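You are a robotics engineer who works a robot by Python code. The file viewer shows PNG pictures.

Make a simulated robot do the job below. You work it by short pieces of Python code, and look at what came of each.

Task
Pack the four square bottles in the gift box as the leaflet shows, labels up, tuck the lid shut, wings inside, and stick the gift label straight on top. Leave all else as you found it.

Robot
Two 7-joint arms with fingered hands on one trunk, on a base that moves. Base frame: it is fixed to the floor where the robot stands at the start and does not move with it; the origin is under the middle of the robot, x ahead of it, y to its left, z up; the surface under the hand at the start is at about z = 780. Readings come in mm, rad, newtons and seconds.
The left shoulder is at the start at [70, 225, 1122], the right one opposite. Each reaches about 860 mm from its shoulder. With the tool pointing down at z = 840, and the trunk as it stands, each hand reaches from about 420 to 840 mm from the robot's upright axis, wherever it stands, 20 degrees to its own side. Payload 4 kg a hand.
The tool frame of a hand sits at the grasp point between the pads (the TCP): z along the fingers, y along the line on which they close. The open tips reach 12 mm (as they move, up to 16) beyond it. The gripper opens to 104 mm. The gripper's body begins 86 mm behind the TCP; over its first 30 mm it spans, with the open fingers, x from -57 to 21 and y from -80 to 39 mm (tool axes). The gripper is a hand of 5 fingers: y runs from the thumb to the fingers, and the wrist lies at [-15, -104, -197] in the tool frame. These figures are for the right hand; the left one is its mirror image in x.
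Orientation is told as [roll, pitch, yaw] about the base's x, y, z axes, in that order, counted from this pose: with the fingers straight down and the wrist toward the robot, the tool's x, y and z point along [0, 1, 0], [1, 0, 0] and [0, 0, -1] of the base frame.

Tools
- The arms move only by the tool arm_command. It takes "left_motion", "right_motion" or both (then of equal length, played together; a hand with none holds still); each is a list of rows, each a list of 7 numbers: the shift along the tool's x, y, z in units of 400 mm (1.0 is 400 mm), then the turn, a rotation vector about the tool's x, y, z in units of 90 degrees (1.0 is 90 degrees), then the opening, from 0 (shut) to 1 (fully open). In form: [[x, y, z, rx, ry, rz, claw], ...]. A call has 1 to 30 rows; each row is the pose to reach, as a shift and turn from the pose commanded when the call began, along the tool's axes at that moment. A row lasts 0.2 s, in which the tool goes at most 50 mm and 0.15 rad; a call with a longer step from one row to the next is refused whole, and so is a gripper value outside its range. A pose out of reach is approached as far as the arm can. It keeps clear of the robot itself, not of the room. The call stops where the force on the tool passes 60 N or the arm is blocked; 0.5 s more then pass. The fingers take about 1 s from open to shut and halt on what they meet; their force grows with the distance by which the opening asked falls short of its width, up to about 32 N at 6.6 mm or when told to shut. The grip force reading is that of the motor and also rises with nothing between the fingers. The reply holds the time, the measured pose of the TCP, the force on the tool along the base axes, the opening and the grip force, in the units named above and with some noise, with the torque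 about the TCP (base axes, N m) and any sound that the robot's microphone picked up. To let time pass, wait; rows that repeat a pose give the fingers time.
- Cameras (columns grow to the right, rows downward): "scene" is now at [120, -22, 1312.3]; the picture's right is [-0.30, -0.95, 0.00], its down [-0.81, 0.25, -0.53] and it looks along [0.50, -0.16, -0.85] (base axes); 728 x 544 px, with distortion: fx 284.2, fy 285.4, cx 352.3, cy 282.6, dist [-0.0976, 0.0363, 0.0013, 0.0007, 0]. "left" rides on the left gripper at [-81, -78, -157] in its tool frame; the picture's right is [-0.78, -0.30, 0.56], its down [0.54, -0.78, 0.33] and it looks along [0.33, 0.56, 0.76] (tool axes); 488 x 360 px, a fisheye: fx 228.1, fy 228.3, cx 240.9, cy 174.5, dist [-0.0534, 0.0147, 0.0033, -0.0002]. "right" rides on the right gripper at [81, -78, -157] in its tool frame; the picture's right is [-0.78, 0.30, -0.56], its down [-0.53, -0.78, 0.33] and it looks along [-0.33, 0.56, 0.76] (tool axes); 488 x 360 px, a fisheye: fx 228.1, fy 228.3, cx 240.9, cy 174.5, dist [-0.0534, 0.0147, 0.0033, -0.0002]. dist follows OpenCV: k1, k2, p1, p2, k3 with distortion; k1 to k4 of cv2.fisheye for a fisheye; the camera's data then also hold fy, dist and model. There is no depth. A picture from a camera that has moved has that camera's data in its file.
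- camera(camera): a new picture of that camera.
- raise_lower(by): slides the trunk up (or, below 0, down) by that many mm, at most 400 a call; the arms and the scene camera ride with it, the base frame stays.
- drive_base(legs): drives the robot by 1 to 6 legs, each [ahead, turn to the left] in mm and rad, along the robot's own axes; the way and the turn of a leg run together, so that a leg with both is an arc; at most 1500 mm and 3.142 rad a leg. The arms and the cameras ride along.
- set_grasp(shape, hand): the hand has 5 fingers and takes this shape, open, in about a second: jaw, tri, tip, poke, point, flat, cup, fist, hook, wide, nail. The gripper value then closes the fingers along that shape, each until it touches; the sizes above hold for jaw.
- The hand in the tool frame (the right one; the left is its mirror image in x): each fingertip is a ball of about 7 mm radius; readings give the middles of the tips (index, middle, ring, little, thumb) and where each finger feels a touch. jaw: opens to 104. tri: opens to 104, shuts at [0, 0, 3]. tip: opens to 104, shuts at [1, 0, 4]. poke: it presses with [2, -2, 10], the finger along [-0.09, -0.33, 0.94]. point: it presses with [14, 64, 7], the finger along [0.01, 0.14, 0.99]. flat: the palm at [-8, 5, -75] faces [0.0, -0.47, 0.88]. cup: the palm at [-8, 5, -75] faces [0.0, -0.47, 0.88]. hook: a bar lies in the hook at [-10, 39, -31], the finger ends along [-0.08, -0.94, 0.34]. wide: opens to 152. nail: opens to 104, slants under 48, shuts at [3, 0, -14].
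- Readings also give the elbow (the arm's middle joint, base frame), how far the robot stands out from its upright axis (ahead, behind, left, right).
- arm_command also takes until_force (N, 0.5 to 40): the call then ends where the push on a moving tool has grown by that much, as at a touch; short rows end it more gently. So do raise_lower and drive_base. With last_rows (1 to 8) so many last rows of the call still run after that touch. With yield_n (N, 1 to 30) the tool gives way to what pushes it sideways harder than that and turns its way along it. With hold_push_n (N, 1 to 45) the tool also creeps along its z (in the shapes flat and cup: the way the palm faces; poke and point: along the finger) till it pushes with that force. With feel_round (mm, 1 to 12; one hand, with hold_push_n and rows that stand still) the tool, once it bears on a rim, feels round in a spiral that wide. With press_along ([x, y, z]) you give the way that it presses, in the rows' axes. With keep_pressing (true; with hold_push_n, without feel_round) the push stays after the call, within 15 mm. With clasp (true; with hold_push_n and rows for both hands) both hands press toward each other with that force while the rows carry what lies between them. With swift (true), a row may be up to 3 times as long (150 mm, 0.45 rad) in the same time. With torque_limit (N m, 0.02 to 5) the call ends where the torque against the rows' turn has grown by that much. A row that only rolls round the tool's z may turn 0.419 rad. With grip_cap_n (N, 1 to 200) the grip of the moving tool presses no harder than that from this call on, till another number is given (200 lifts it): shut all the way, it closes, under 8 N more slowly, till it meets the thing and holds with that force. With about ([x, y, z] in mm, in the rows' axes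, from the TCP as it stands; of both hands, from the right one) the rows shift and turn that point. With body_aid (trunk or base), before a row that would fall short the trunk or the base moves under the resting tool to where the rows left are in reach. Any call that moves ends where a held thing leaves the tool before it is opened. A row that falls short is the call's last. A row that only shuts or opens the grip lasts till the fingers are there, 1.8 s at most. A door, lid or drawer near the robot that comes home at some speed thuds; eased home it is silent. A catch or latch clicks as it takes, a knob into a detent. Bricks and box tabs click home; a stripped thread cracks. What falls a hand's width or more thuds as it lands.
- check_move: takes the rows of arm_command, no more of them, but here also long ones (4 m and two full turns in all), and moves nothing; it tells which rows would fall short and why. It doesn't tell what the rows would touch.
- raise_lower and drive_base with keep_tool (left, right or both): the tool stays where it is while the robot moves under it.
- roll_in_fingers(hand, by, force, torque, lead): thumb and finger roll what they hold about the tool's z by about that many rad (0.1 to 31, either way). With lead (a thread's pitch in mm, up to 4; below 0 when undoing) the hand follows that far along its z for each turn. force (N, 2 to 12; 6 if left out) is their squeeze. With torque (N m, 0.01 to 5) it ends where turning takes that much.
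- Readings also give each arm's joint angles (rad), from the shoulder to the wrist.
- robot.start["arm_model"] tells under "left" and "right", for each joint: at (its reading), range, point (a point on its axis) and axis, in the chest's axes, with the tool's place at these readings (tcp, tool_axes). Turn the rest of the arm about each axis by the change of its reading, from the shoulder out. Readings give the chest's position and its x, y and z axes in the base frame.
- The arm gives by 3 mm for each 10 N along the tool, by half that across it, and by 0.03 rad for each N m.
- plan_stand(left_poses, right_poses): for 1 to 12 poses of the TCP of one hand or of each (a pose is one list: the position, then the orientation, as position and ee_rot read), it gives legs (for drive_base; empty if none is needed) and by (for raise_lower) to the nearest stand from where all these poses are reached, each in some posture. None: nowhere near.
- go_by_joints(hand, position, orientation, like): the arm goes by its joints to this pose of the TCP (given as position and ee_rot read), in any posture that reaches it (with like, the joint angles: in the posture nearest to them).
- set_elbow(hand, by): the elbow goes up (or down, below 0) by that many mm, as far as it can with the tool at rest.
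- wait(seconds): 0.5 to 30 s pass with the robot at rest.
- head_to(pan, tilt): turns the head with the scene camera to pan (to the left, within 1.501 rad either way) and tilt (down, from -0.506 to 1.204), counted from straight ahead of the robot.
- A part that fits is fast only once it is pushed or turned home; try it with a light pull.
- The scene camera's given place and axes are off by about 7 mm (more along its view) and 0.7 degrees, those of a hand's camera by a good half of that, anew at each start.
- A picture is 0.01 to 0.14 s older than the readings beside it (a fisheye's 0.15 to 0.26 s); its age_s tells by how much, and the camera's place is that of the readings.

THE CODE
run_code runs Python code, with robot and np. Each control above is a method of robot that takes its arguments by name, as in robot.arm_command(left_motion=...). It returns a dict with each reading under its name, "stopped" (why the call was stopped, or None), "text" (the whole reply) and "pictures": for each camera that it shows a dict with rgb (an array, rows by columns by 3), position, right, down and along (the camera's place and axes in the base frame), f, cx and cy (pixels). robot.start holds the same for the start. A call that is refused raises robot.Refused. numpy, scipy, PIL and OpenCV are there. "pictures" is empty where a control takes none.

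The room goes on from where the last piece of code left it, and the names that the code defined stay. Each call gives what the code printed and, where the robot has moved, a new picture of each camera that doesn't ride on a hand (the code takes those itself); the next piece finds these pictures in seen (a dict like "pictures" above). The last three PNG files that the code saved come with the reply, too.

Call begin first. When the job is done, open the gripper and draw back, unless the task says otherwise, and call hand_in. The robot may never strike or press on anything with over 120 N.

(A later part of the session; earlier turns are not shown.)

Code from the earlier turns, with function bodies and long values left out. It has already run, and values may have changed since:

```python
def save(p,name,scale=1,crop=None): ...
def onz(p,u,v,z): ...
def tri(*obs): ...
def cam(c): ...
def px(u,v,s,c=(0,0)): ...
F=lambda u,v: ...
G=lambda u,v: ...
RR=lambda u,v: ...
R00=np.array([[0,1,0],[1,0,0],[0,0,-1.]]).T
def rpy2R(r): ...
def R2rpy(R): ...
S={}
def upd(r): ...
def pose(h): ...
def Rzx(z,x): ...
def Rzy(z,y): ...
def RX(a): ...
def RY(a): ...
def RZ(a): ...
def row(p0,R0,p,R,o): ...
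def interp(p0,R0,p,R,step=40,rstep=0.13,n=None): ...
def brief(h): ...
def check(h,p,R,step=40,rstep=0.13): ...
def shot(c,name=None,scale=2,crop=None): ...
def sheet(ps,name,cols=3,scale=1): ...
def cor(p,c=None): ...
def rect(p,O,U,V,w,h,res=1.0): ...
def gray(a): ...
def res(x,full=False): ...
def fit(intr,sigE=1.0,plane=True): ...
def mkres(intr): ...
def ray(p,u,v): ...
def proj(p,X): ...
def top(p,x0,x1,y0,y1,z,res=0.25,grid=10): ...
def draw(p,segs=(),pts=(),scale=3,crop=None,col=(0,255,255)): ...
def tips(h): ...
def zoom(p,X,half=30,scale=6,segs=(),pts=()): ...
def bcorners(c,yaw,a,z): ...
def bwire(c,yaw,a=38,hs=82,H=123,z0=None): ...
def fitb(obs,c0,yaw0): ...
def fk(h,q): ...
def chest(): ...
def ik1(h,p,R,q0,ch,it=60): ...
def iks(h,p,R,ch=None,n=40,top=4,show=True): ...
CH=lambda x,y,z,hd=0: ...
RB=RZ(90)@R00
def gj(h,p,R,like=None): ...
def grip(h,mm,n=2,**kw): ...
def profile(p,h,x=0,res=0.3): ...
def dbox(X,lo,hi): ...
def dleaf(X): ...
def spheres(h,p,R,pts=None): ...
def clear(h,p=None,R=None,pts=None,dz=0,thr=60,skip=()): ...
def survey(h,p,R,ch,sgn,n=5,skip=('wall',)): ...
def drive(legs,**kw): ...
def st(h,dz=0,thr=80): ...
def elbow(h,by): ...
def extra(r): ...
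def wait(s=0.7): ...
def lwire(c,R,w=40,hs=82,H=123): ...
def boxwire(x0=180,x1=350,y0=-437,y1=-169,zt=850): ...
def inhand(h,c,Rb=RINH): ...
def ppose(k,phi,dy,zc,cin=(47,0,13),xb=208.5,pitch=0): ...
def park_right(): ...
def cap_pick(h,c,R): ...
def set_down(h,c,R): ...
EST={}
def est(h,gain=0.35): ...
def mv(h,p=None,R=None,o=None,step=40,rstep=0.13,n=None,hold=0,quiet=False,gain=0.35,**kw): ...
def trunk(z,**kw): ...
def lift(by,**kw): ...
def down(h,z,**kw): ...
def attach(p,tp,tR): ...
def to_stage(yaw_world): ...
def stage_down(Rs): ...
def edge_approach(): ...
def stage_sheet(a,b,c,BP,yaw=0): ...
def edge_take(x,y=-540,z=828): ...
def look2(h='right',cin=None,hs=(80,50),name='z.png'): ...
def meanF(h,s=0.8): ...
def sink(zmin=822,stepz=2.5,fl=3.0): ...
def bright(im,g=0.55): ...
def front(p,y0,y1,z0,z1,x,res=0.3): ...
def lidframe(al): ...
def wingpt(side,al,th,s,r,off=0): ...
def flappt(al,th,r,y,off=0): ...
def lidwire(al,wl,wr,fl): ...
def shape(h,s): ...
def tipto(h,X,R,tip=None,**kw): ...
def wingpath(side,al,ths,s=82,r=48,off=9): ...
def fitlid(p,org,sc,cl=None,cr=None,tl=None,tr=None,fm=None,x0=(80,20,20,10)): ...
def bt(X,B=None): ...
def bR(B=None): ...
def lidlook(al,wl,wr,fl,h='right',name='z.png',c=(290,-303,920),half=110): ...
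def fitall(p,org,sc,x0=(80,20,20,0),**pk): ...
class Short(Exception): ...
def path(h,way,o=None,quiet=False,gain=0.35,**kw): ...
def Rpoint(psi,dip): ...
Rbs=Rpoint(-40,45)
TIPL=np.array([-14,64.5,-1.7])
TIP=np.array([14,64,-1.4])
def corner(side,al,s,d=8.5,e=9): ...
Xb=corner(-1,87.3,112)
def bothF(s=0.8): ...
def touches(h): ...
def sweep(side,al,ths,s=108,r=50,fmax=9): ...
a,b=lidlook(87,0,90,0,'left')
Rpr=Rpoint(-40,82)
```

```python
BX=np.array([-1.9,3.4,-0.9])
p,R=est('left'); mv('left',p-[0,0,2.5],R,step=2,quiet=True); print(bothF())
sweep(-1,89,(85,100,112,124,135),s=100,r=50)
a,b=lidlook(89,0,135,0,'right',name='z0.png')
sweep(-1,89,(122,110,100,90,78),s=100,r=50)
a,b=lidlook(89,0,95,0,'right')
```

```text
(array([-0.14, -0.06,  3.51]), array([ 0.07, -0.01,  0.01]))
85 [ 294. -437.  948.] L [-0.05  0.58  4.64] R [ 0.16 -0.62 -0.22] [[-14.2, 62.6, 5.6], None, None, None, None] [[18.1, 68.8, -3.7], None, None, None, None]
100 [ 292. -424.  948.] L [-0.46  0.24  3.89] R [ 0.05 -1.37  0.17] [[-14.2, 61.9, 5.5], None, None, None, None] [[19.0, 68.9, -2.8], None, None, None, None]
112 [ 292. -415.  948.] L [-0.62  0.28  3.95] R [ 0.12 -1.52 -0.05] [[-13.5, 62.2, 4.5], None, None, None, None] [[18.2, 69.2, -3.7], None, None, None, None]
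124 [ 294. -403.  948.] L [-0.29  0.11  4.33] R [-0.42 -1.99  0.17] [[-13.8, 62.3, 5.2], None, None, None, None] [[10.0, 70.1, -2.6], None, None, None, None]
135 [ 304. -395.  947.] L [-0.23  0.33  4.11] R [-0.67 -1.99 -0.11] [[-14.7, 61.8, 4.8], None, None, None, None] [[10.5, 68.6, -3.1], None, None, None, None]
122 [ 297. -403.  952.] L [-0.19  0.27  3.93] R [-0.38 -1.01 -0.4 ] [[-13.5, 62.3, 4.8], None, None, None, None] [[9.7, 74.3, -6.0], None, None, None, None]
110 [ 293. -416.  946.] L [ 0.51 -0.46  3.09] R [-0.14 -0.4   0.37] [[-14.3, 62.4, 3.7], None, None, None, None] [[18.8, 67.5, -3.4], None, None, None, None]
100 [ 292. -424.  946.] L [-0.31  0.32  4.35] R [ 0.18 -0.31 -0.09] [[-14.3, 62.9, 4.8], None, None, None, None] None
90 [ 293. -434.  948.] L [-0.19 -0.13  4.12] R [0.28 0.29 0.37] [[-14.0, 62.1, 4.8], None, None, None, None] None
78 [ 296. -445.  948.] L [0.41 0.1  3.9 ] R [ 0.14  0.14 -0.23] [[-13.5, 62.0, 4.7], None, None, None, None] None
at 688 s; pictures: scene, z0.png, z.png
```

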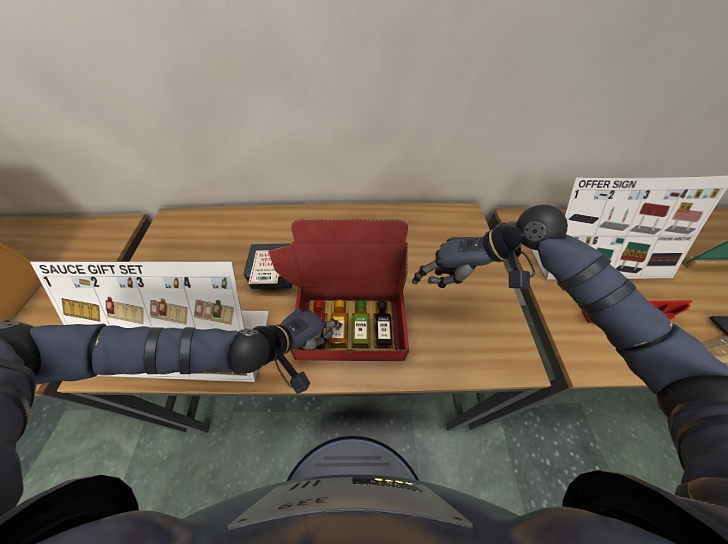

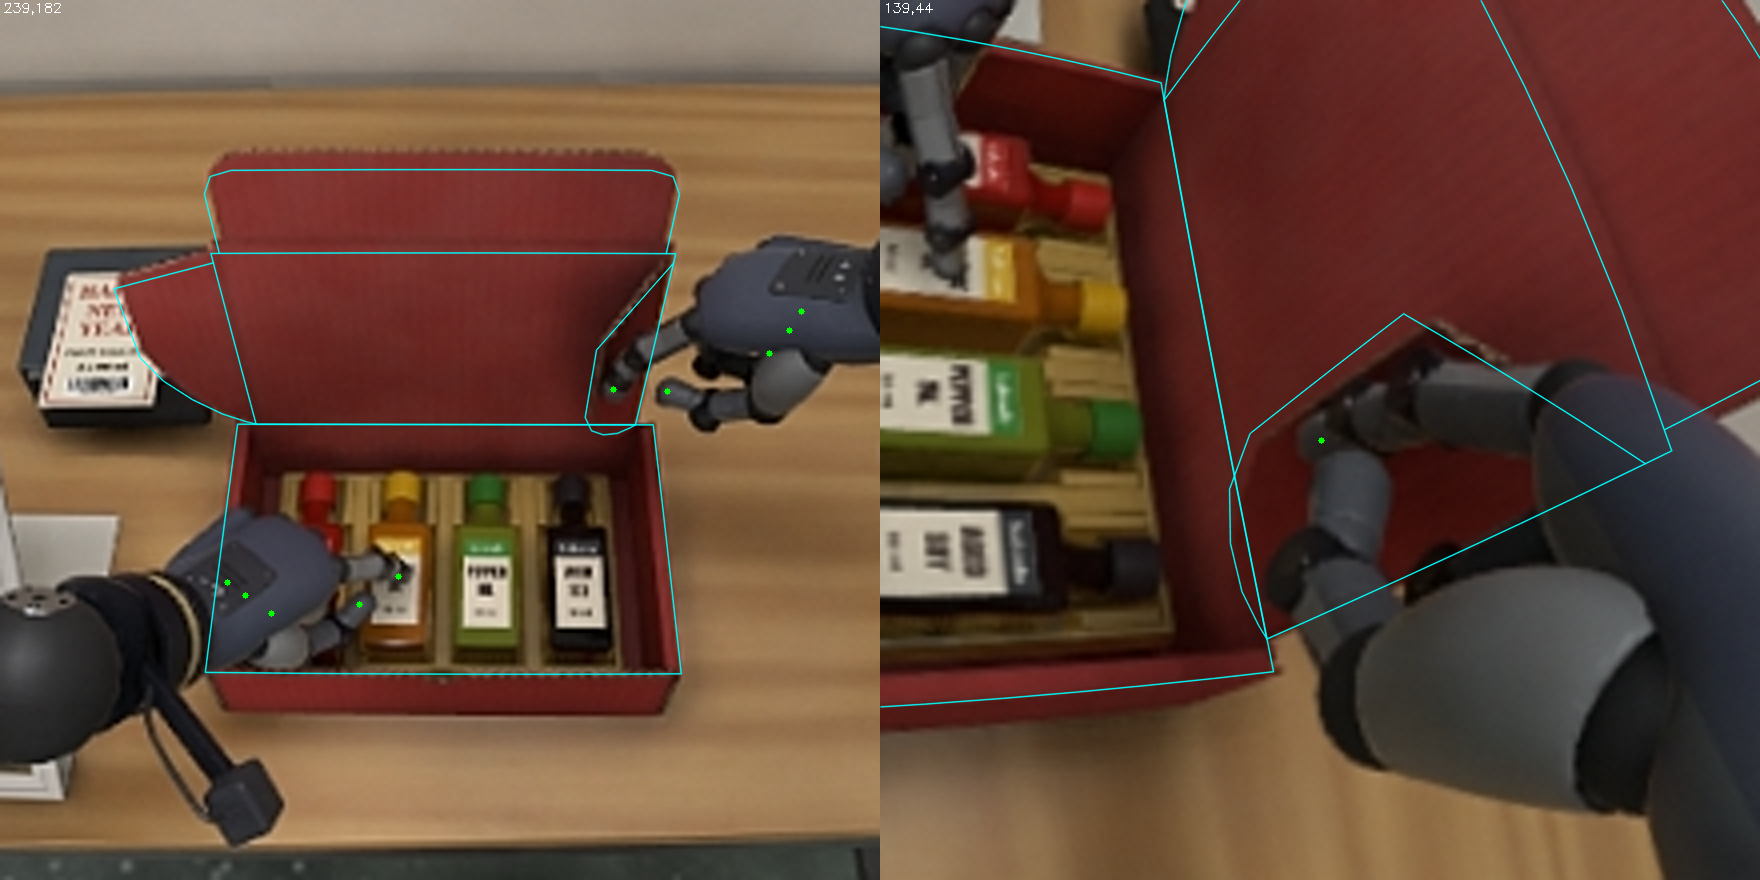

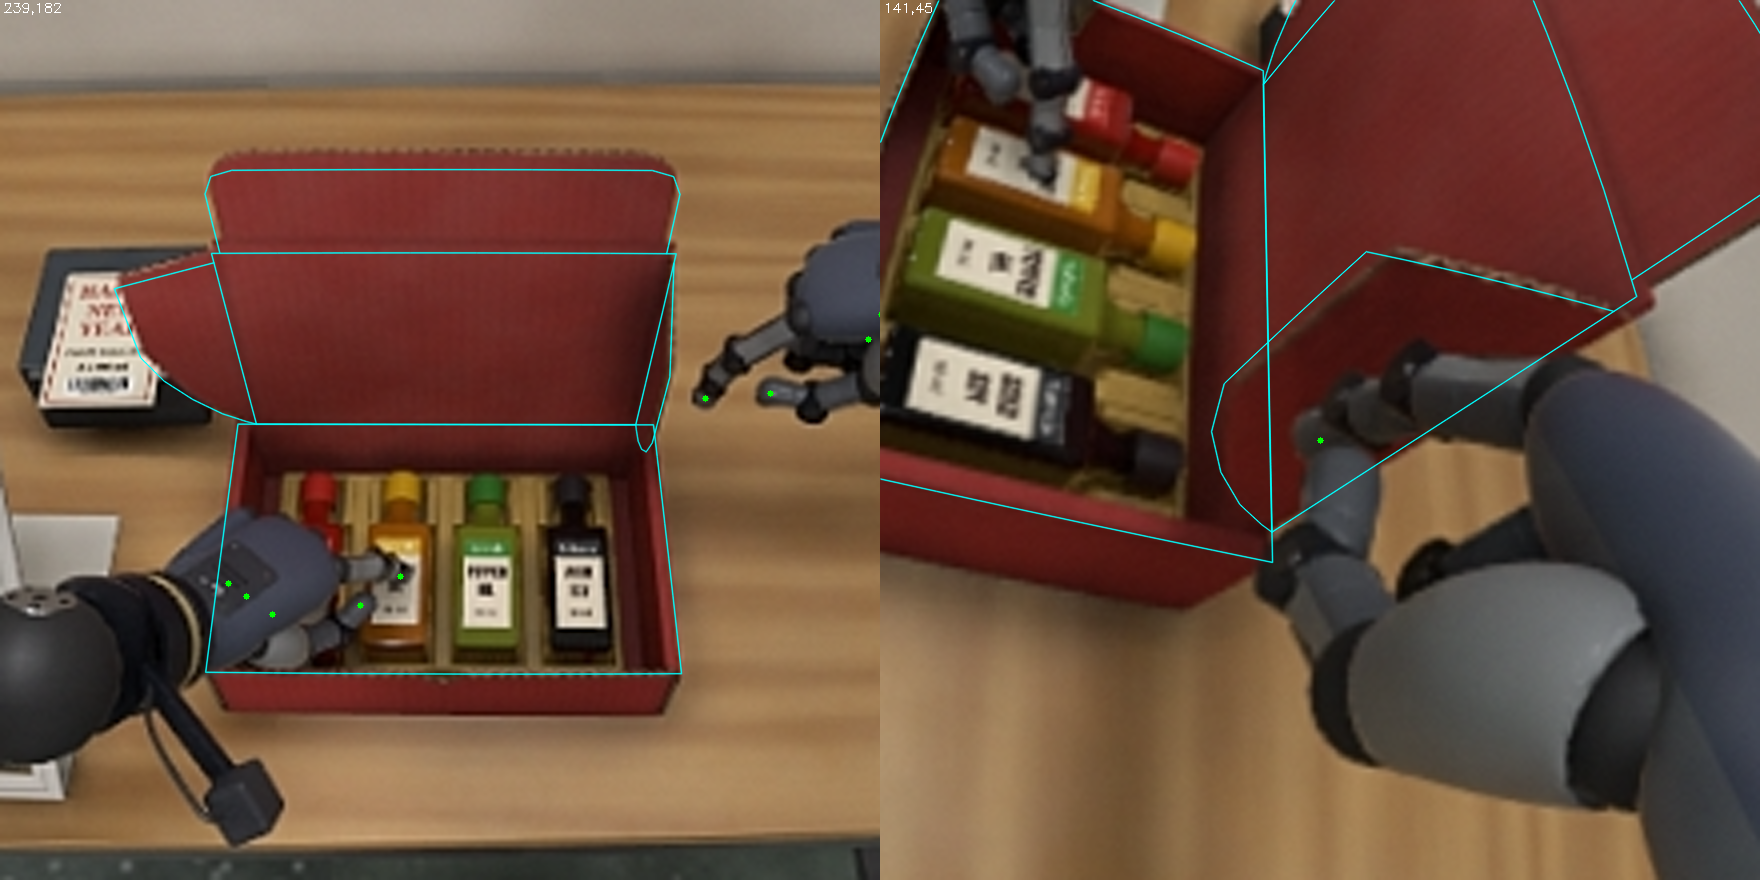

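```python
PT=[((14,58,-25),9),((10,48,-45),10),((6,32,-70),13),((20,32,-28),8),((22,12,-26),10),((15,-15,-45),12),((8,-26,-66),17),((0,-36,-88),16),((-10,35,-42),11),((-27,30,-46),11),((-42,22,-52),11),((-44,18,-78),14),((-20,22,-78),16),
    ((-15,-5,-100),30),((-15,-30,-120),32),((-15,-65,-148),38),((-15,-104,-197),50),((81,-78,-157),30),((45,-85,-170),15),((60,-110,-180),15)]
def hand_pts(h,tipX,R):
    s=1 if h=='right' else -1; T=TIP if h=='right' else TIPL
    return np.array([tipX+R@(np.array(c)*[s,1,1]-T) for c,r in PT]),np.array([r for c,r in PT],float)
def lidcloud(al,wl,wr,fl,d=6):
    P_=[wingpt(1,al,0,s,-r) for s in np.arange(0,165,d) for r in np.arange(0,245,d)]
    P_+=[flappt(al,fl,r,y) for r in np.arange(0,61,d) for y in np.arange(-421,-185,d)]
    for sd,th in ((1,wl),(-1,wr)):
        P_+=[wingpt(sd,al,th,s,r) for r in np.arange(0,60,d) for s in np.arange(np.interp(r,[0,6,20,36,50,59],[0,3,12,28,48,72]),157-r*21/59,d)]
    return bt(np.array(P_))
from scipy.spatial import cKDTree
def dleaf2(X):
    o=np.array([130,-75,780.]); v=np.array([158,0,252.]); L=np.linalg.norm(v); v/=L; n=np.array([-v[2],0,v[0]])
    Y=np.stack([(X-o)@v,X[:,1]-o[1],(X-o)@n],1); return dbox(Y,[0,-4,-3],[L,435,3])
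for th in (-8,15,30,45,60,75,90,105,120,135):
    tree=cKDTree(lidcloud(90,max(th,0),95,0)); X=bt(wingpt(1,90,th,122,50,8.5)); best=[]
    for yaw in range(-130,-40,10):
        for dip in (80,90,100,110):
            R=Rpoint(yaw,dip); Q,r=hand_pts('left',X,R)
            d1=(dleaf2(Q)-r).min(); d2=(tree.query(Q)[0]-r)[2:].min(); best.append((min(d1,2.5*d2),yaw,dip,round(d1),round(d2)))
    best.sort(reverse=True); print(th,[b_[1:] for b_ in best[:5]])
```

```text
-8 [(-130, 80, 91, 35), (-120, 80, 88, 33), (-130, 90, 89, 33), (-120, 90, 86, 30), (-130, 100, 87, 30)]
15 [(-130, 80, 73, 34), (-130, 90, 70, 31), (-130, 100, 69, 28), (-120, 80, 69, 32), (-120, 90, 67, 30)]
30 [(-130, 80, 63, 35), (-130, 90, 61, 33), (-130, 100, 59, 30), (-120, 80, 59, 34), (-120, 90, 57, 32)]
45 [(-130, 80, 57, 37), (-130, 90, 56, 32), (-130, 100, 52, 27), (-120, 80, 51, 36), (-120, 90, 50, 33)]
60 [(-130, 80, 54, 30), (-130, 90, 52, 26), (-130, 100, 47, 19), (-120, 80, 46, 35), (-120, 90, 44, 30)]
75 [(-130, 80, 56, 19), (-120, 80, 48, 27), (-120, 90, 43, 21), (-120, 100, 38, 15), (-110, 80, 37, 33)]
90 [(-120, 80, 47, 15), (-50, 110, 37, 25), (-110, 80, 33, 24), (-60, 110, 30, 26), (-110, 90, 29, 17)]
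105 [(-50, 110, 47, 27), (-60, 110, 40, 25), (-50, 100, 36, 29), (-70, 110, 35, 19), (-80, 110, 34, 13)]
120 [(-50, 110, 57, 21), (-50, 100, 46, 29), (-60, 110, 51, 15), (-60, 100, 36, 25), (-50, 90, 29, 34)]
135 [(-50, 100, 55, 23), (-50, 90, 38, 28), (-60, 100, 45, 15), (-60, 90, 30, 21), (-50, 110, 67, 10)]
at 688 s; pictures: none, as the robot has not moved
```

```python
SCH=np.array([(-10,-115,88),(75,-115,88),(90,-102,100),(100,-78,109),(112,-56,106),(140,-50,100)])
def Rsch(th): return bR()@Rpoint(np.interp(th,SCH[:,0],SCH[:,1]),np.interp(th,SCH[:,0],SCH[:,2]))
for th in (-8,30,60,75,82,90,95,100,106,112,124,135):
    tree=cKDTree(lidcloud(90,max(th,0),95,0)); X=bt(wingpt(1,90,th,122,50,8.5)); Q,r=hand_pts('left',X,Rsch(th))
    print(th,round((dleaf2(Q)-r).min()),round((tree.query(Q)[0]-r)[2:].min()),end=' | ')
print()
tipto('right',[280,-520,950],RB,TIP,step=15)
p,R=est('left'); mv('left',p+[-15,0,45],R,step=10)
trunk(1430); EST.clear(); drive([[45,0]])
print(tips('left')[0],tips('right')[0])
Rbr=Rpoint(40,45)
o=iks('right',np.array([250,-270,1240])-Rbr@TIP,Rbr,top=5)
survey('left',bt(wingpt(1,90,-8,122,50,8.5))-Rsch(0)@TIPL,Rsch(0),CH(-150,-299,1290),-1,5,skip=('wall','lid'))
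```

```text
-8 84 30 | 30 56 32 | 60 42 33 | 75 39 26 | 82 27 22 | 90 20 17 | 95 19 19 | 100 29 18 | 106 32 23 | 112 41 26 | 124 48 24 | 135 54 21 | 
  >> left_touch: [[-14.1, 61.6, 4.2], -, -, -, -]
right pos [294.4, -583.7, 948.8] rpy [-0.002, -0.004, 1.575] F [0.5, -0.6, 0.0] gap 95.9 grip 0.1 stop None
left pos [196.6, -222.5, 864.2] rpy [0.003, -0.143, -0.704] F [0.0, 0.0, 0.0] gap 96.0 grip 0.0 stop None
chest [-195.8, -297.5, 1429.8] None
base [-150.4, -302.6, -0.004] [-145.0, -299.1, 1429.2] None
[ 282.73  -271.806 1029.946] [ 330.226 -522.316 1105.716]
0 solutions
   0.44 [ 1.16  0.65 -1.21  1.08  1.92 -1.57 -1.67] [ 174.  111. 1187.] {}
   0.36 [ 1.08  0.62 -1.03  1.08  1.79 -1.64 -1.64] [ 170.  103. 1167.] {}
   0.24 [ 0.97  0.54 -0.76  1.08  1.58 -1.77 -1.63] [ 166.   84. 1137.] {'leaf': ('fore', 59)}
   0.2 [ 0.94  0.52 -0.68  1.08  1.52 -1.81 -1.63] [ 166.   78. 1129.] {'leaf': ('fore', 54)}
   0.16 [ 0.91  0.48 -0.6   1.08  1.46 -1.85 -1.63] [ 165.   70. 1121.] {'leaf': ('fore', 48)}
at 695 s; pictures: scene
```

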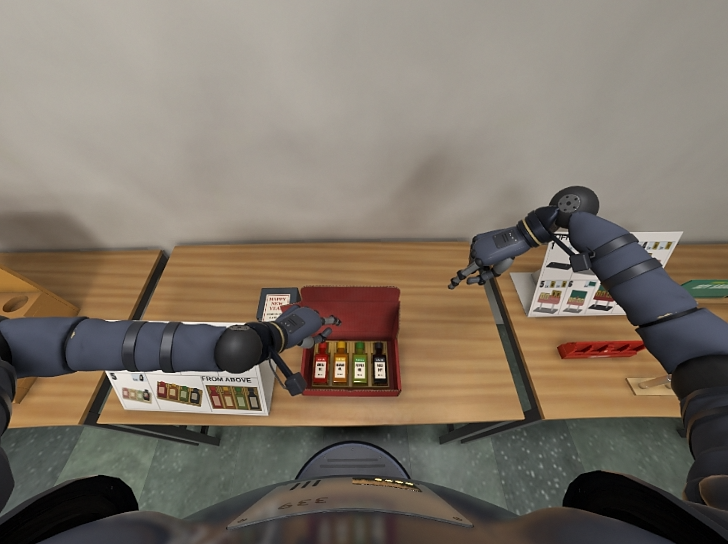

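```python
tipto('left',[270,-250,1130],Rpr,TIPL,step=25)
tipto('left',[372,-126,1130],Rsch(0),TIPL,step=25); st('left'); st('left',-158)
tipto('right',[290,-480,1150],RB,TIP,step=25)
Xq=np.array([290,-250,1130.]); print(check('right',Xq-Rbr@TIP,Rbr)); o=iks('right',Xq-Rbr@TIP,Rbr,top=6); st('right')
```

```text
left pos [226.0, -198.2, 1121.8] rpy [0.003, -0.144, -0.702] F [-0.8, 1.1, -0.4] gap 96.0 grip 0.0 stop None
left pos [408.9, -73.7, 1127.3] rpy [0.0, -0.034, -2.024] F [0.4, 1.4, -0.7] gap 96.0 grip 0.0 stop None
  q [1.468, 0.682, -1.756, 1.073, 2.309, -1.407, -1.775] elbow [190.0, 117.4, 1398.6] chest z 1428.9 {}
  q [1.468, 0.682, -1.756, 1.073, 2.309, -1.407, -1.775] elbow [190.0, 117.4, 1398.6] chest z 1428.9 {'lid': ('fing2', 26)}
right pos [303.6, -546.1, 1149.3] rpy [-0.003, 0.0, 1.572] F [0.7, -0.2, -0.6] gap 95.9 grip 0.0 stop None
every row is in reach
right fingertips at the last pose, as now bent (base frame): [[290.0, -249.0, 1127.0], [237.0, -325.0, 1119.0], [242.0, -340.0, 1120.0], [248.0, -351.0, 1123.0], [256.0, -272.0, 1124.0]]
15 solutions
   0.4 [ 0.26  0.7  -1.18  2.11  2.3   0.52 -1.76] elbow [  -7. -724. 1176.]
   0.4 [ 0.64  0.75 -1.61  2.11 -0.94 -0.76  1.7 ] elbow [  68. -736. 1223.]
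   0.4 [ 0.66  0.75 -1.64  2.11  2.2   0.78 -1.43] elbow [  73. -736. 1227.]
   0.4 [ 0.98  0.69 -2.    2.11 -0.94 -0.99  1.91] elbow [ 133. -722. 1273.]
   0.4 [-0.01  0.56 -0.85  2.11 -0.52 -0.35  0.88] elbow [ -72. -689. 1142.]
   0.4 [ 0.56  0.75 -1.52  2.11  2.21  0.71 -1.5 ] elbow [  53. -736. 1213.]
  q [0.613, 0.93, -0.532, 1.806, -1.492, 1.499, 2.149] elbow [49.5, -785.5, 1270.3] chest z 1428.9 {}
at 700 s; pictures: scene
```

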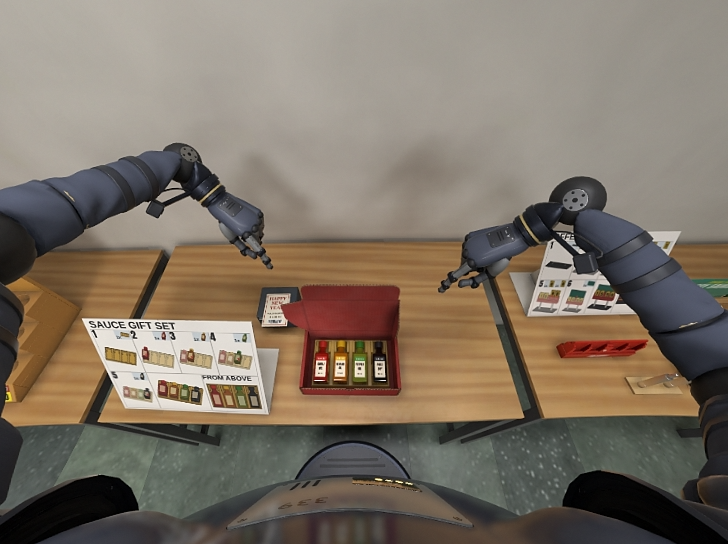

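```python
tipto('right',Xq,Rbr,TIP,step=20,rstep=0.08); st('right'); st('right',-160)
Q,r=hand_pts('right',Xq-[0,0,160],Rbr); print('to lid',(cKDTree(lidcloud(91,0,95,0)).query(Q)[0]-r).min())
lift(-158); st('left'); st('right'); print(tips('left')[0],tips('right')[0])
a,b=lidlook(91,0,95,0,'right')
```

```text
right pos [265.9, -289.0, 1084.8] rpy [-0.001, -0.785, 0.694] F [-0.2, 0.7, 0.2] gap 95.9 grip 0.0 stop None
  q [-0.321, 0.152, -0.412, 2.115, -2.459, 0.421, 2.471] elbow [-170.0, -566.5, 1112.5] chest z 1428.6 {'lid': ('fing', 56)}
  q [-0.321, 0.152, -0.412, 2.115, -2.459, 0.421, 2.471] elbow [-170.0, -566.5, 1112.5] chest z 1428.6 {'lid': ('fing3', 40), 'box': ('thumb', 36)}
to lid 61.8934004676744
chest [-151.5, -298.7, 1270.9] None
  q [1.477, 0.684, -1.766, 1.077, 2.316, -1.403, -1.775] elbow [189.0, 117.9, 1242.0] chest z 1270.9 {'lid': ('fing2', 27)}
  q [-0.316, 0.159, -0.417, 2.114, -2.47, 0.415, 2.487] elbow [-164.2, -568.3, 955.2] chest z 1270.9 {'lid': ('fing3', 40), 'box': ('thumb', 40)}
[ 370.47  -122.888  972.46 ] [ 291.695 -250.274  973.096]
at 706 s; pictures: scene, z.png
```

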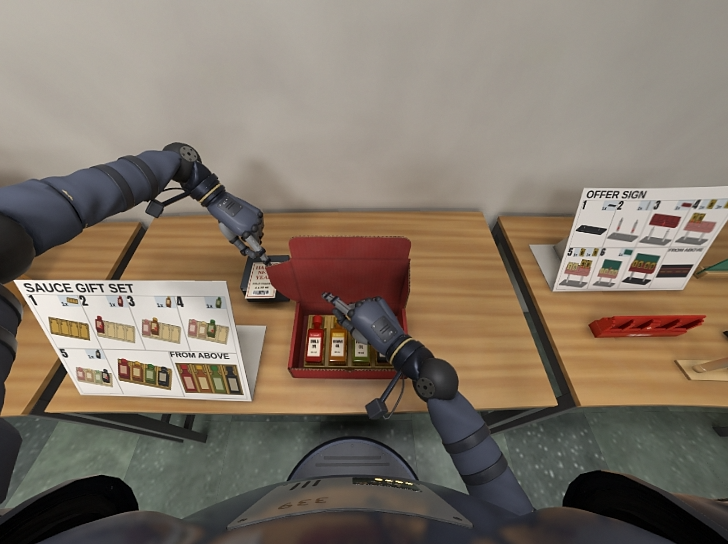

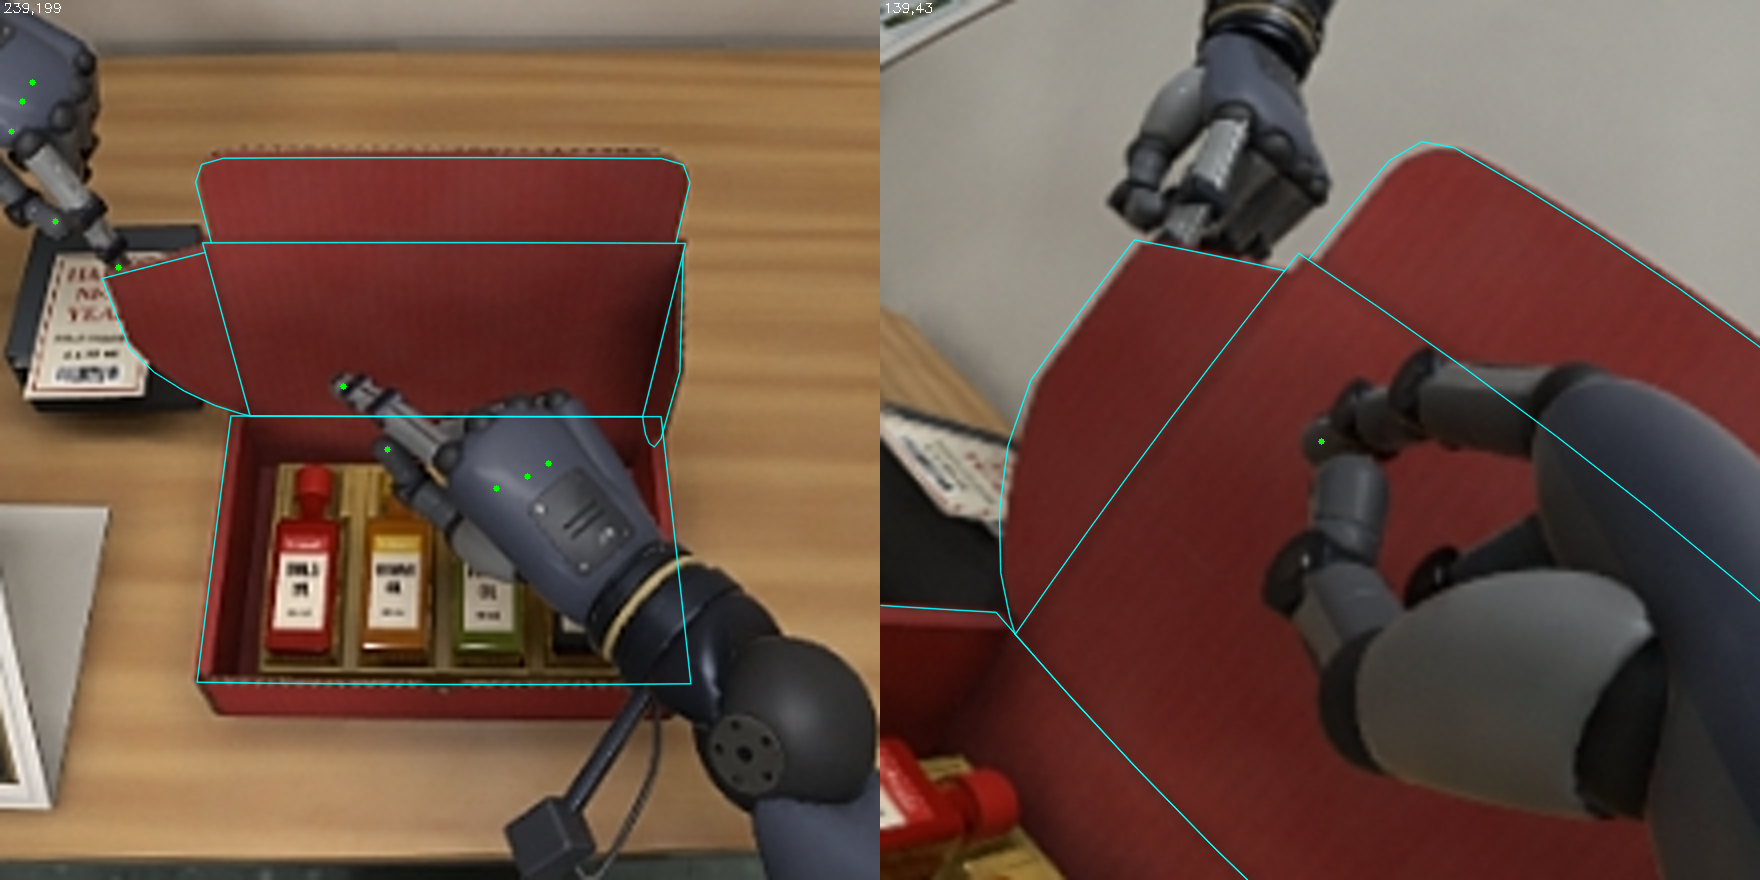

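```python
Xb=corner(1,91,122,8.5,11)
tipto('right',Xb+[-8,-6,0],Rbr,TIP,step=8,quiet=True); tipto('right',Xb,Rbr,TIP,step=3); print(Xb,tips('right')[0])
def sweepL(al,ths,s=120,r=50,fmax=9):
    for th in ths:
        rr=tipto('left',bt(wingpt(1,al,th,s,r,8.5)),Rsch(th),TIPL,step=4,rstep=0.06,quiet=True,until_force=fmax); fl,fr=bothF(0.7)
        print(th,tips('left')[0].round(),'L',fl,'R',fr,touches('left'),touches('right'),clear('left',thr=40,skip=('lid',)))
        if rr['stopped']: break
sweepL(90.5,(-8,5,15,30,45,60,72,84))
a,b=lidlook(90.5,84,95,0,'right')
```

```text
right pos [316.3, -229.3, 927.0] rpy [-0.002, -0.785, 0.702] F [-0.4, 0.4, -0.3] gap 95.9 grip 0.1 stop None
[ 342.464 -190.333  972.13 ] [ 341.193 -190.567  971.087]
-8 [ 365. -128.  969.] L [-0.22  0.38  0.16] R [-0.29  0.    0.18] None None {}
5 [ 355. -128.  969.] L [ 1.25 -0.82  0.27] R [-1.12 -0.24 -0.59] [[-19.6, 67.9, -3.4], None, None, None, None] [[11.2, 68.7, 4.4], None, None, None, None] {}
15 [ 349. -127.  970.] L [ 2.7  -0.25  0.29] R [-2.74  0.38 -0.14] [[-17.5, 68.4, -3.4], None, None, None, None] [[9.3, 68.4, 5.3], None, None, None, None] {}
30 [ 334. -128.  968.] L [2.92 0.61 0.33] R [-2.94 -0.01 -1.02] [[-18.6, 68.0, -2.6], None, None, None, None] [[9.9, 69.1, 5.1], None, None, None, None] {}
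45 [ 323. -135.  969.] L [ 2.43  0.94 -0.34] R [-2.66 -0.06 -0.78] [[-18.5, 68.1, -2.8], None, None, None, None] [[10.1, 69.0, 4.5], None, None, None, None] {}
60 [ 312. -144.  968.] L [2.34 1.25 0.  ] R [-1.87  0.19 -0.98] [[-12.2, 68.4, -1.2], None, None, None, None] [[10.1, 69.9, 4.2], None, None, None, None] {'leaf': ('palm', 38)}
72 [ 305. -152.  968.] L [ 1.13  2.21 -0.24] R [-0.97  0.14  0.24] [[-10.3, 69.8, 3.1], None, None, None, None] [[9.7, 69.3, 4.8], None, None, None, None] {'leaf': ('palm', 35)}
84 [ 301. -163.  971.] L [ 0.05  2.39 -0.36] R [-0.16 -0.1  -0.12] [[-10.8, 69.5, -3.0], None, None, None, None] None {'leaf': ('palm', 35)}
at 724 s; pictures: scene, z.png
```

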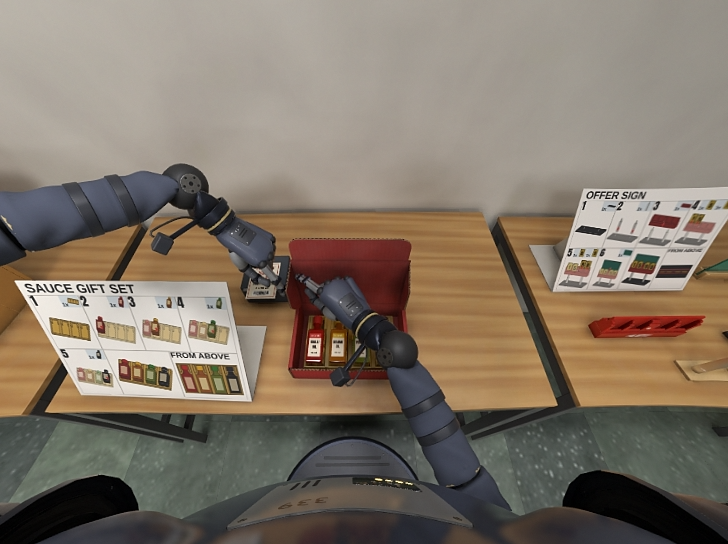

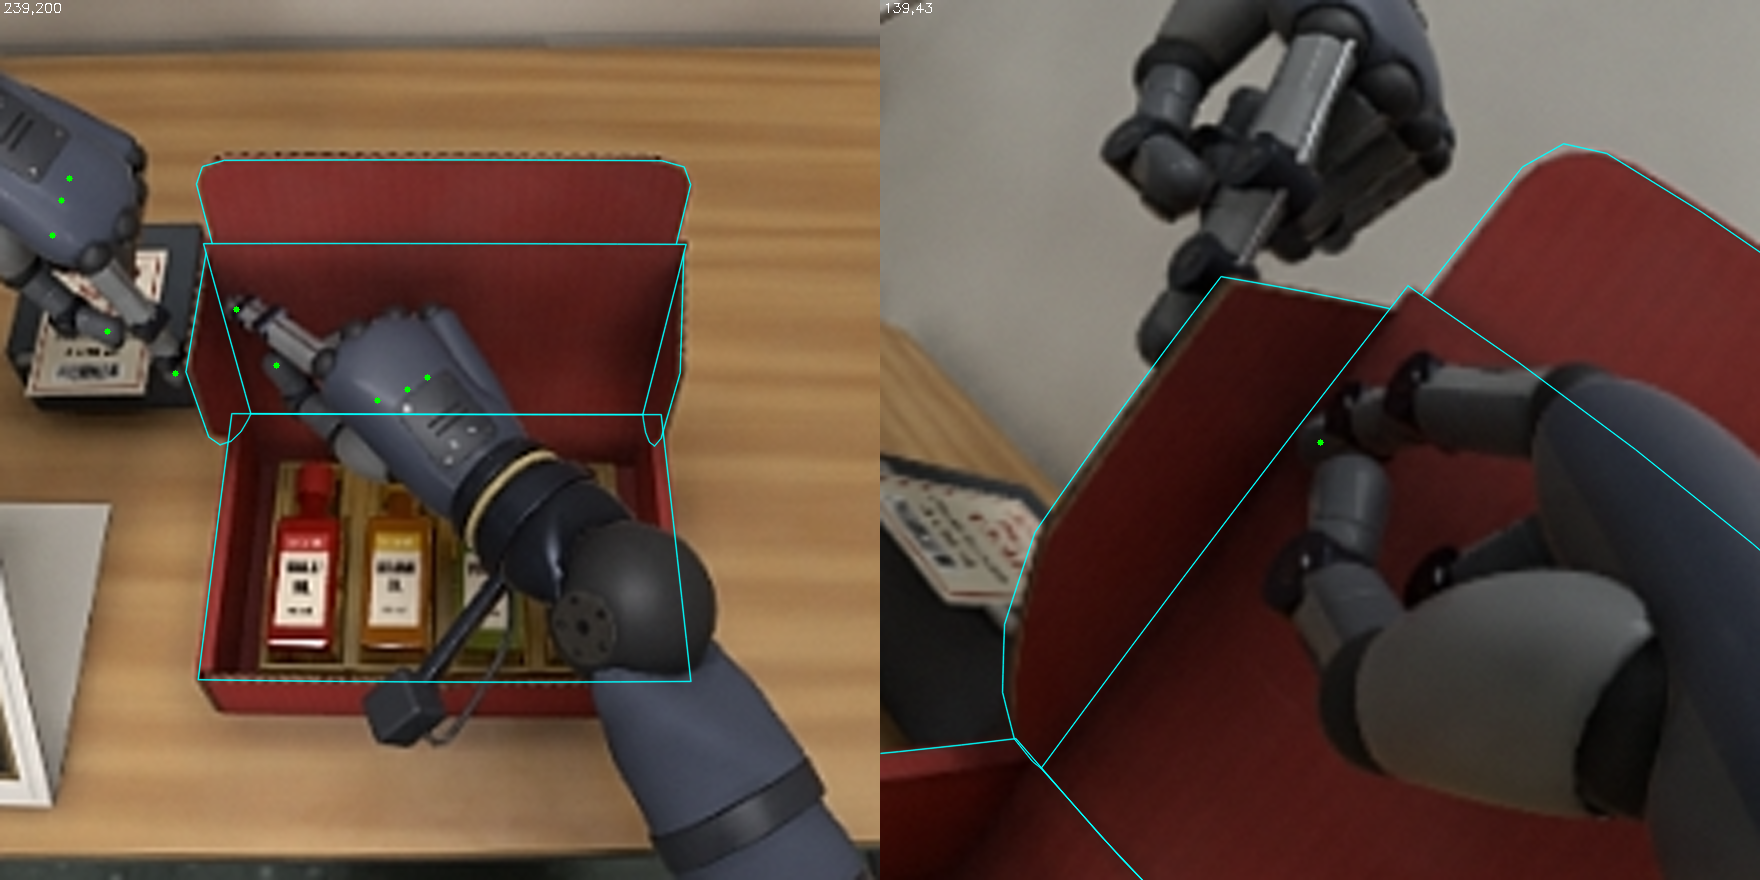

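```python
tipto('right',Xb+[-55,-55,0],Rbr,TIP,step=10,quiet=True)
Rpr2=Rpoint(35,82)
tipto('right',[245,-320,900],Rpr2,TIP,step=15); st('right')
tipto('right',[245,-328,845],Rpr2,TIP,step=10)
tipto('right',[245,-328,826],Rpr2,TIP,step=2,until_force=7); print(tips('right')[0],bothF(),touches('right'))
p,R=est('right'); mv('right',p-[0,0,2.5],R,step=2,quiet=True)
sweepL(91,(90,95,100,106,112,124,135))
a,b=lidlook(91,135,95,0,'right',name='z0.png')
sweepL(91,(124,112,103))
```

```text
Traceback (most recent call last):
  File "code90", line 4, in <module>
    tipto('right',[245,-320,900],Rpr2,TIP,step=15); st('right')
    ~~~~~^^^^^^^^^^^^^^^^^^^^^^^^^^^^^^^^^^^^^^^^^
  File "code70", line 26, in tipto
    t=np.array(S[h+'_fingertips'][0] if tip is None else tip); return mv(h,np.array(X)-R@t,R,**kw)
                                                                      ~~^^^^^^^^^^^^^^^^^^^^^^^^^^
  File "code46", line 26, in mv
    return path(h,interp(p0,R0,p,R,step,rstep,n)+[(p,R)]*hold,o,quiet,gain,**kw)
  File "code76", line 8, in path
    if not t.startswith('every'): raise Short(t.split('\n')[0])
                                  ^^^^^^^^^^^^^^^^^^^^^^^^^^^^^
Short: right hand would fall short: row 7, 8 (row 7: the arm would meet the robot's body; short by 11.0 mm and 0.07 rad; another posture of the arm reaches the last pose; with body_aid the robot looks for a place from which the rows are in reach)
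at 726 s; pictures: scene
```

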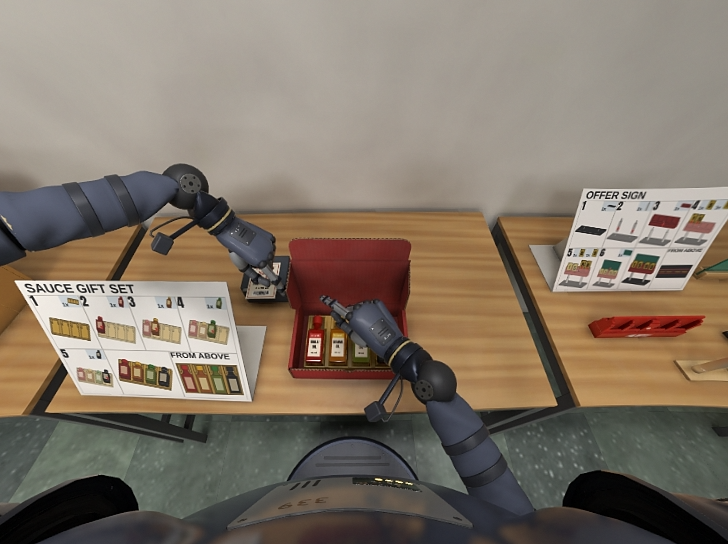

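```python
st('right'); elbow('right',110)
Rpr2=Rpoint(52,80)
Q,r=hand_pts('right',np.array([238,-328,832]),Rpr2); print('to lid',(cKDTree(lidcloud(91,90,95,0)).query(Q)[0]-r).min(), 'low pts',[(q.round(),rr_) for q,rr_ in zip(Q,r) if q[2]-rr_<853])
tipto('right',[238,-315,900],Rpr2,TIP,step=15); st('right')
tipto('right',[238,-328,845],Rpr2,TIP,step=10)
tipto('right',[238,-328,826],Rpr2,TIP,step=2,until_force=7); print(tips('right')[0],bothF(),touches('right'))
```

```text
q [-0.318, 0.168, -0.431, 2.107, -2.466, 0.401, 2.484] elbow [-167.3, -573.5, 954.4] chest z 1272.2 {'lid': ('fing3', 44), 'box': ('thumb', 38)}
  >> left_touch: [[-11.3, 70.4, -2.8], -, -, -, -]
  >> right hand out of reach, approached as far as the arm can: row 1
  q [-0.405, -0.08, -0.262, 2.112, -2.255, 0.606, 2.084] elbow [-196.0, -493.9, 963.1] chest z 1272.2 {'lid': ('fing3', 43), 'box': ('thumb', 39)}
to lid 32.76736566736201 low pts [(array([ 232., -336.,  854.]), np.float64(9.0)), (array([ 211., -353.,  853.]), np.float64(8.0)), (array([ 198., -367.,  847.]), np.float64(10.0)), (array([ 185., -395.,  861.]), np.float64(12.0))]
  >> left_touch: [[-10.1, 70.3, -3.5], -, -, -, -]
right pos [210.8, -375.8, 887.5] rpy [-0.002, -0.172, 0.907] F [-0.5, 0.2, 0.0] gap 96.0 grip 0.0 stop None
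  q [-0.222, 0.218, -0.246, 2.279, -2.566, 1.286, 2.623] elbow [-135.0, -589.7, 951.4] chest z 1272.4 {'lid': ('fing3', 71), 'box': ('thumb', 18)}
  >> left_touch: [[-10.7, 70.0, -3.1], -, -, -, -]
right pos [211.4, -384.4, 832.9] rpy [-0.002, -0.172, 0.907] F [0.2, 0.0, 0.5] gap 96.0 grip 0.1 stop None
  >> left_touch: [[-10.7, 69.9, -3.1], -, -, -, -]
  >> right_touch: [[14.0, 62.3, 4.7], -, -, -, -]
  >> stopped in row 10 (right hand): the force on the tool changed by as much as was asked; the commanded pose now lies on the row's line, as far along as the tool got
right pos [210.2, -385.1, 819.5] rpy [0.007, -0.191, 0.905] F [-0.1, -0.5, 2.9] gap 0.3 grip 0.1 stop stopped in row 10 (right hand): the force on the tool changed by as much as was asked; the commanded pose now lies on the row's line, as far along as the tool got
[ 237.469 -327.885  832.065] (array([-0.01,  1.04,  0.03]), array([-0.59, -0.54,  3.17])) [[13.6, 62.8, 5.4], None, None, None, None]
at 735 s; pictures: scene
```

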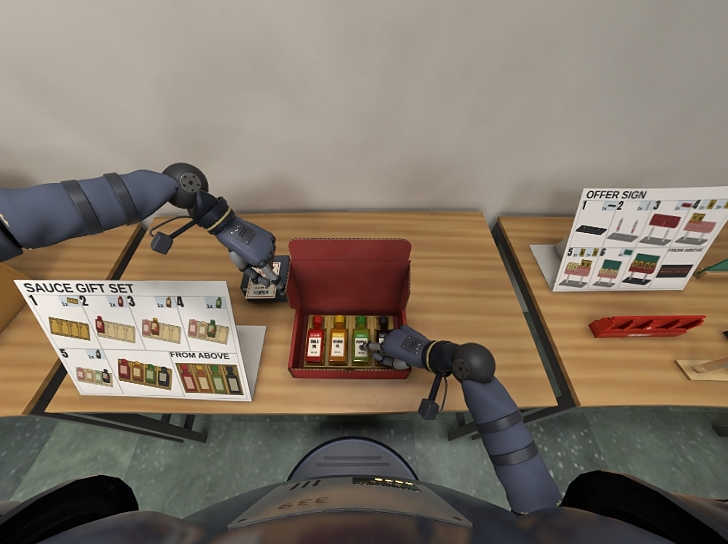

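```python
p,R=est('right'); mv('right',p-[0,0,2.5],R,step=2,quiet=True)
sweepL(91,(90,95,100,106,112,124,135))
a,b=lidlook(91,135,95,0,'right',name='z0.png')
sweepL(91,(124,112,104))
X=tips('left')[0]; tipto('left',X+[0,12,50],Rsch(104),TIPL,step=10)
a,b=lidlook(92,95,95,0,'right')
```

```text
90 [ 301. -168.  970.] L [-0.18  1.21 -0.55] R [-0.64 -1.07  6.58] [[-12.1, 67.3, -18.2], None, None, None, None] [[13.7, 61.8, 4.6], None, None, None, None] {'leaf': ('thumb2', 25)}
95 [ 299. -172.  970.] L [-0.14  1.41  0.02] R [ 0.14 -0.59  5.7 ] [[-12.8, 67.1, -18.6], None, None, None, None] [[13.5, 62.0, 3.5], None, None, None, None] {'leaf': ('thumb2', 5)}
100 [ 299. -176.  970.] L [-0.11  1.59  0.08] R [-0.05 -0.41  6.12] [[-13.1, 66.4, -22.2], None, None, None, None] [[14.4, 61.7, 3.7], None, None, None, None] {'leaf': ('thumb2', -2)}
106 [ 301. -182.  971.] L [ 0.14  1.5  -0.31] R [-0.67 -0.49  6.29] [[-14.3, 68.4, -21.5], None, None, None, None] [[14.1, 61.5, 3.5], None, None, None, None] {'leaf': ('thumb', -3)}
112 [ 300. -186.  970.] L [-0.28  1.21  0.16] R [ 0.14 -0.76  5.42] [[-16.0, 67.7, -19.4], None, None, None, None] [[14.1, 61.9, 3.6], None, None, None, None] {'leaf': ('thumb', 6)}
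124 [ 304. -199.  972.] L [-0.59  1.86 -0.13] R [-0.55 -0.98  6.18] [[-14.5, 68.6, -17.5], None, None, None, None] [[12.8, 62.0, 5.3], None, None, None, None] {'leaf': ('thumb', 18)}
135 [ 309. -207.  970.] L [-0.32  1.48 -0.01] R [ 0.01 -0.57  5.92] [[-14.3, 68.7, -18.2], None, None, None, None] [[13.8, 61.8, 4.8], None, None, None, None] {'leaf': ('thumb', 29)}
124 [ 304. -198.  971.] L [ 0.27  0.3  -0.12] R [-0.11 -0.01  5.88] None [[13.4, 62.0, 4.5], None, None, None, None] {'leaf': ('thumb', 18)}
112 [ 302. -188.  972.] L [0.29 0.14 0.07] R [0.15 0.22 5.83] None [[14.4, 61.3, 4.0], None, None, None, None] {'leaf': ('thumb', 8)}
104 [ 298. -181.  970.] L [ 0.22  0.07 -0.08] R [-0.03 -0.63  5.83] None [[13.8, 62.4, 5.2], None, None, None, None] {'leaf': ('thumb', -3)}
  >> right_touch: [[13.9, 62.5, 5.0], -, -, -, -]
left pos [291.8, -105.4, 1038.5] rpy [0.001, 0.313, -1.251] F [0.0, 0.5, -0.2] gap 96.1 grip 0.0 stop None
at 757 s; pictures: scene, z0.png, z.png
```

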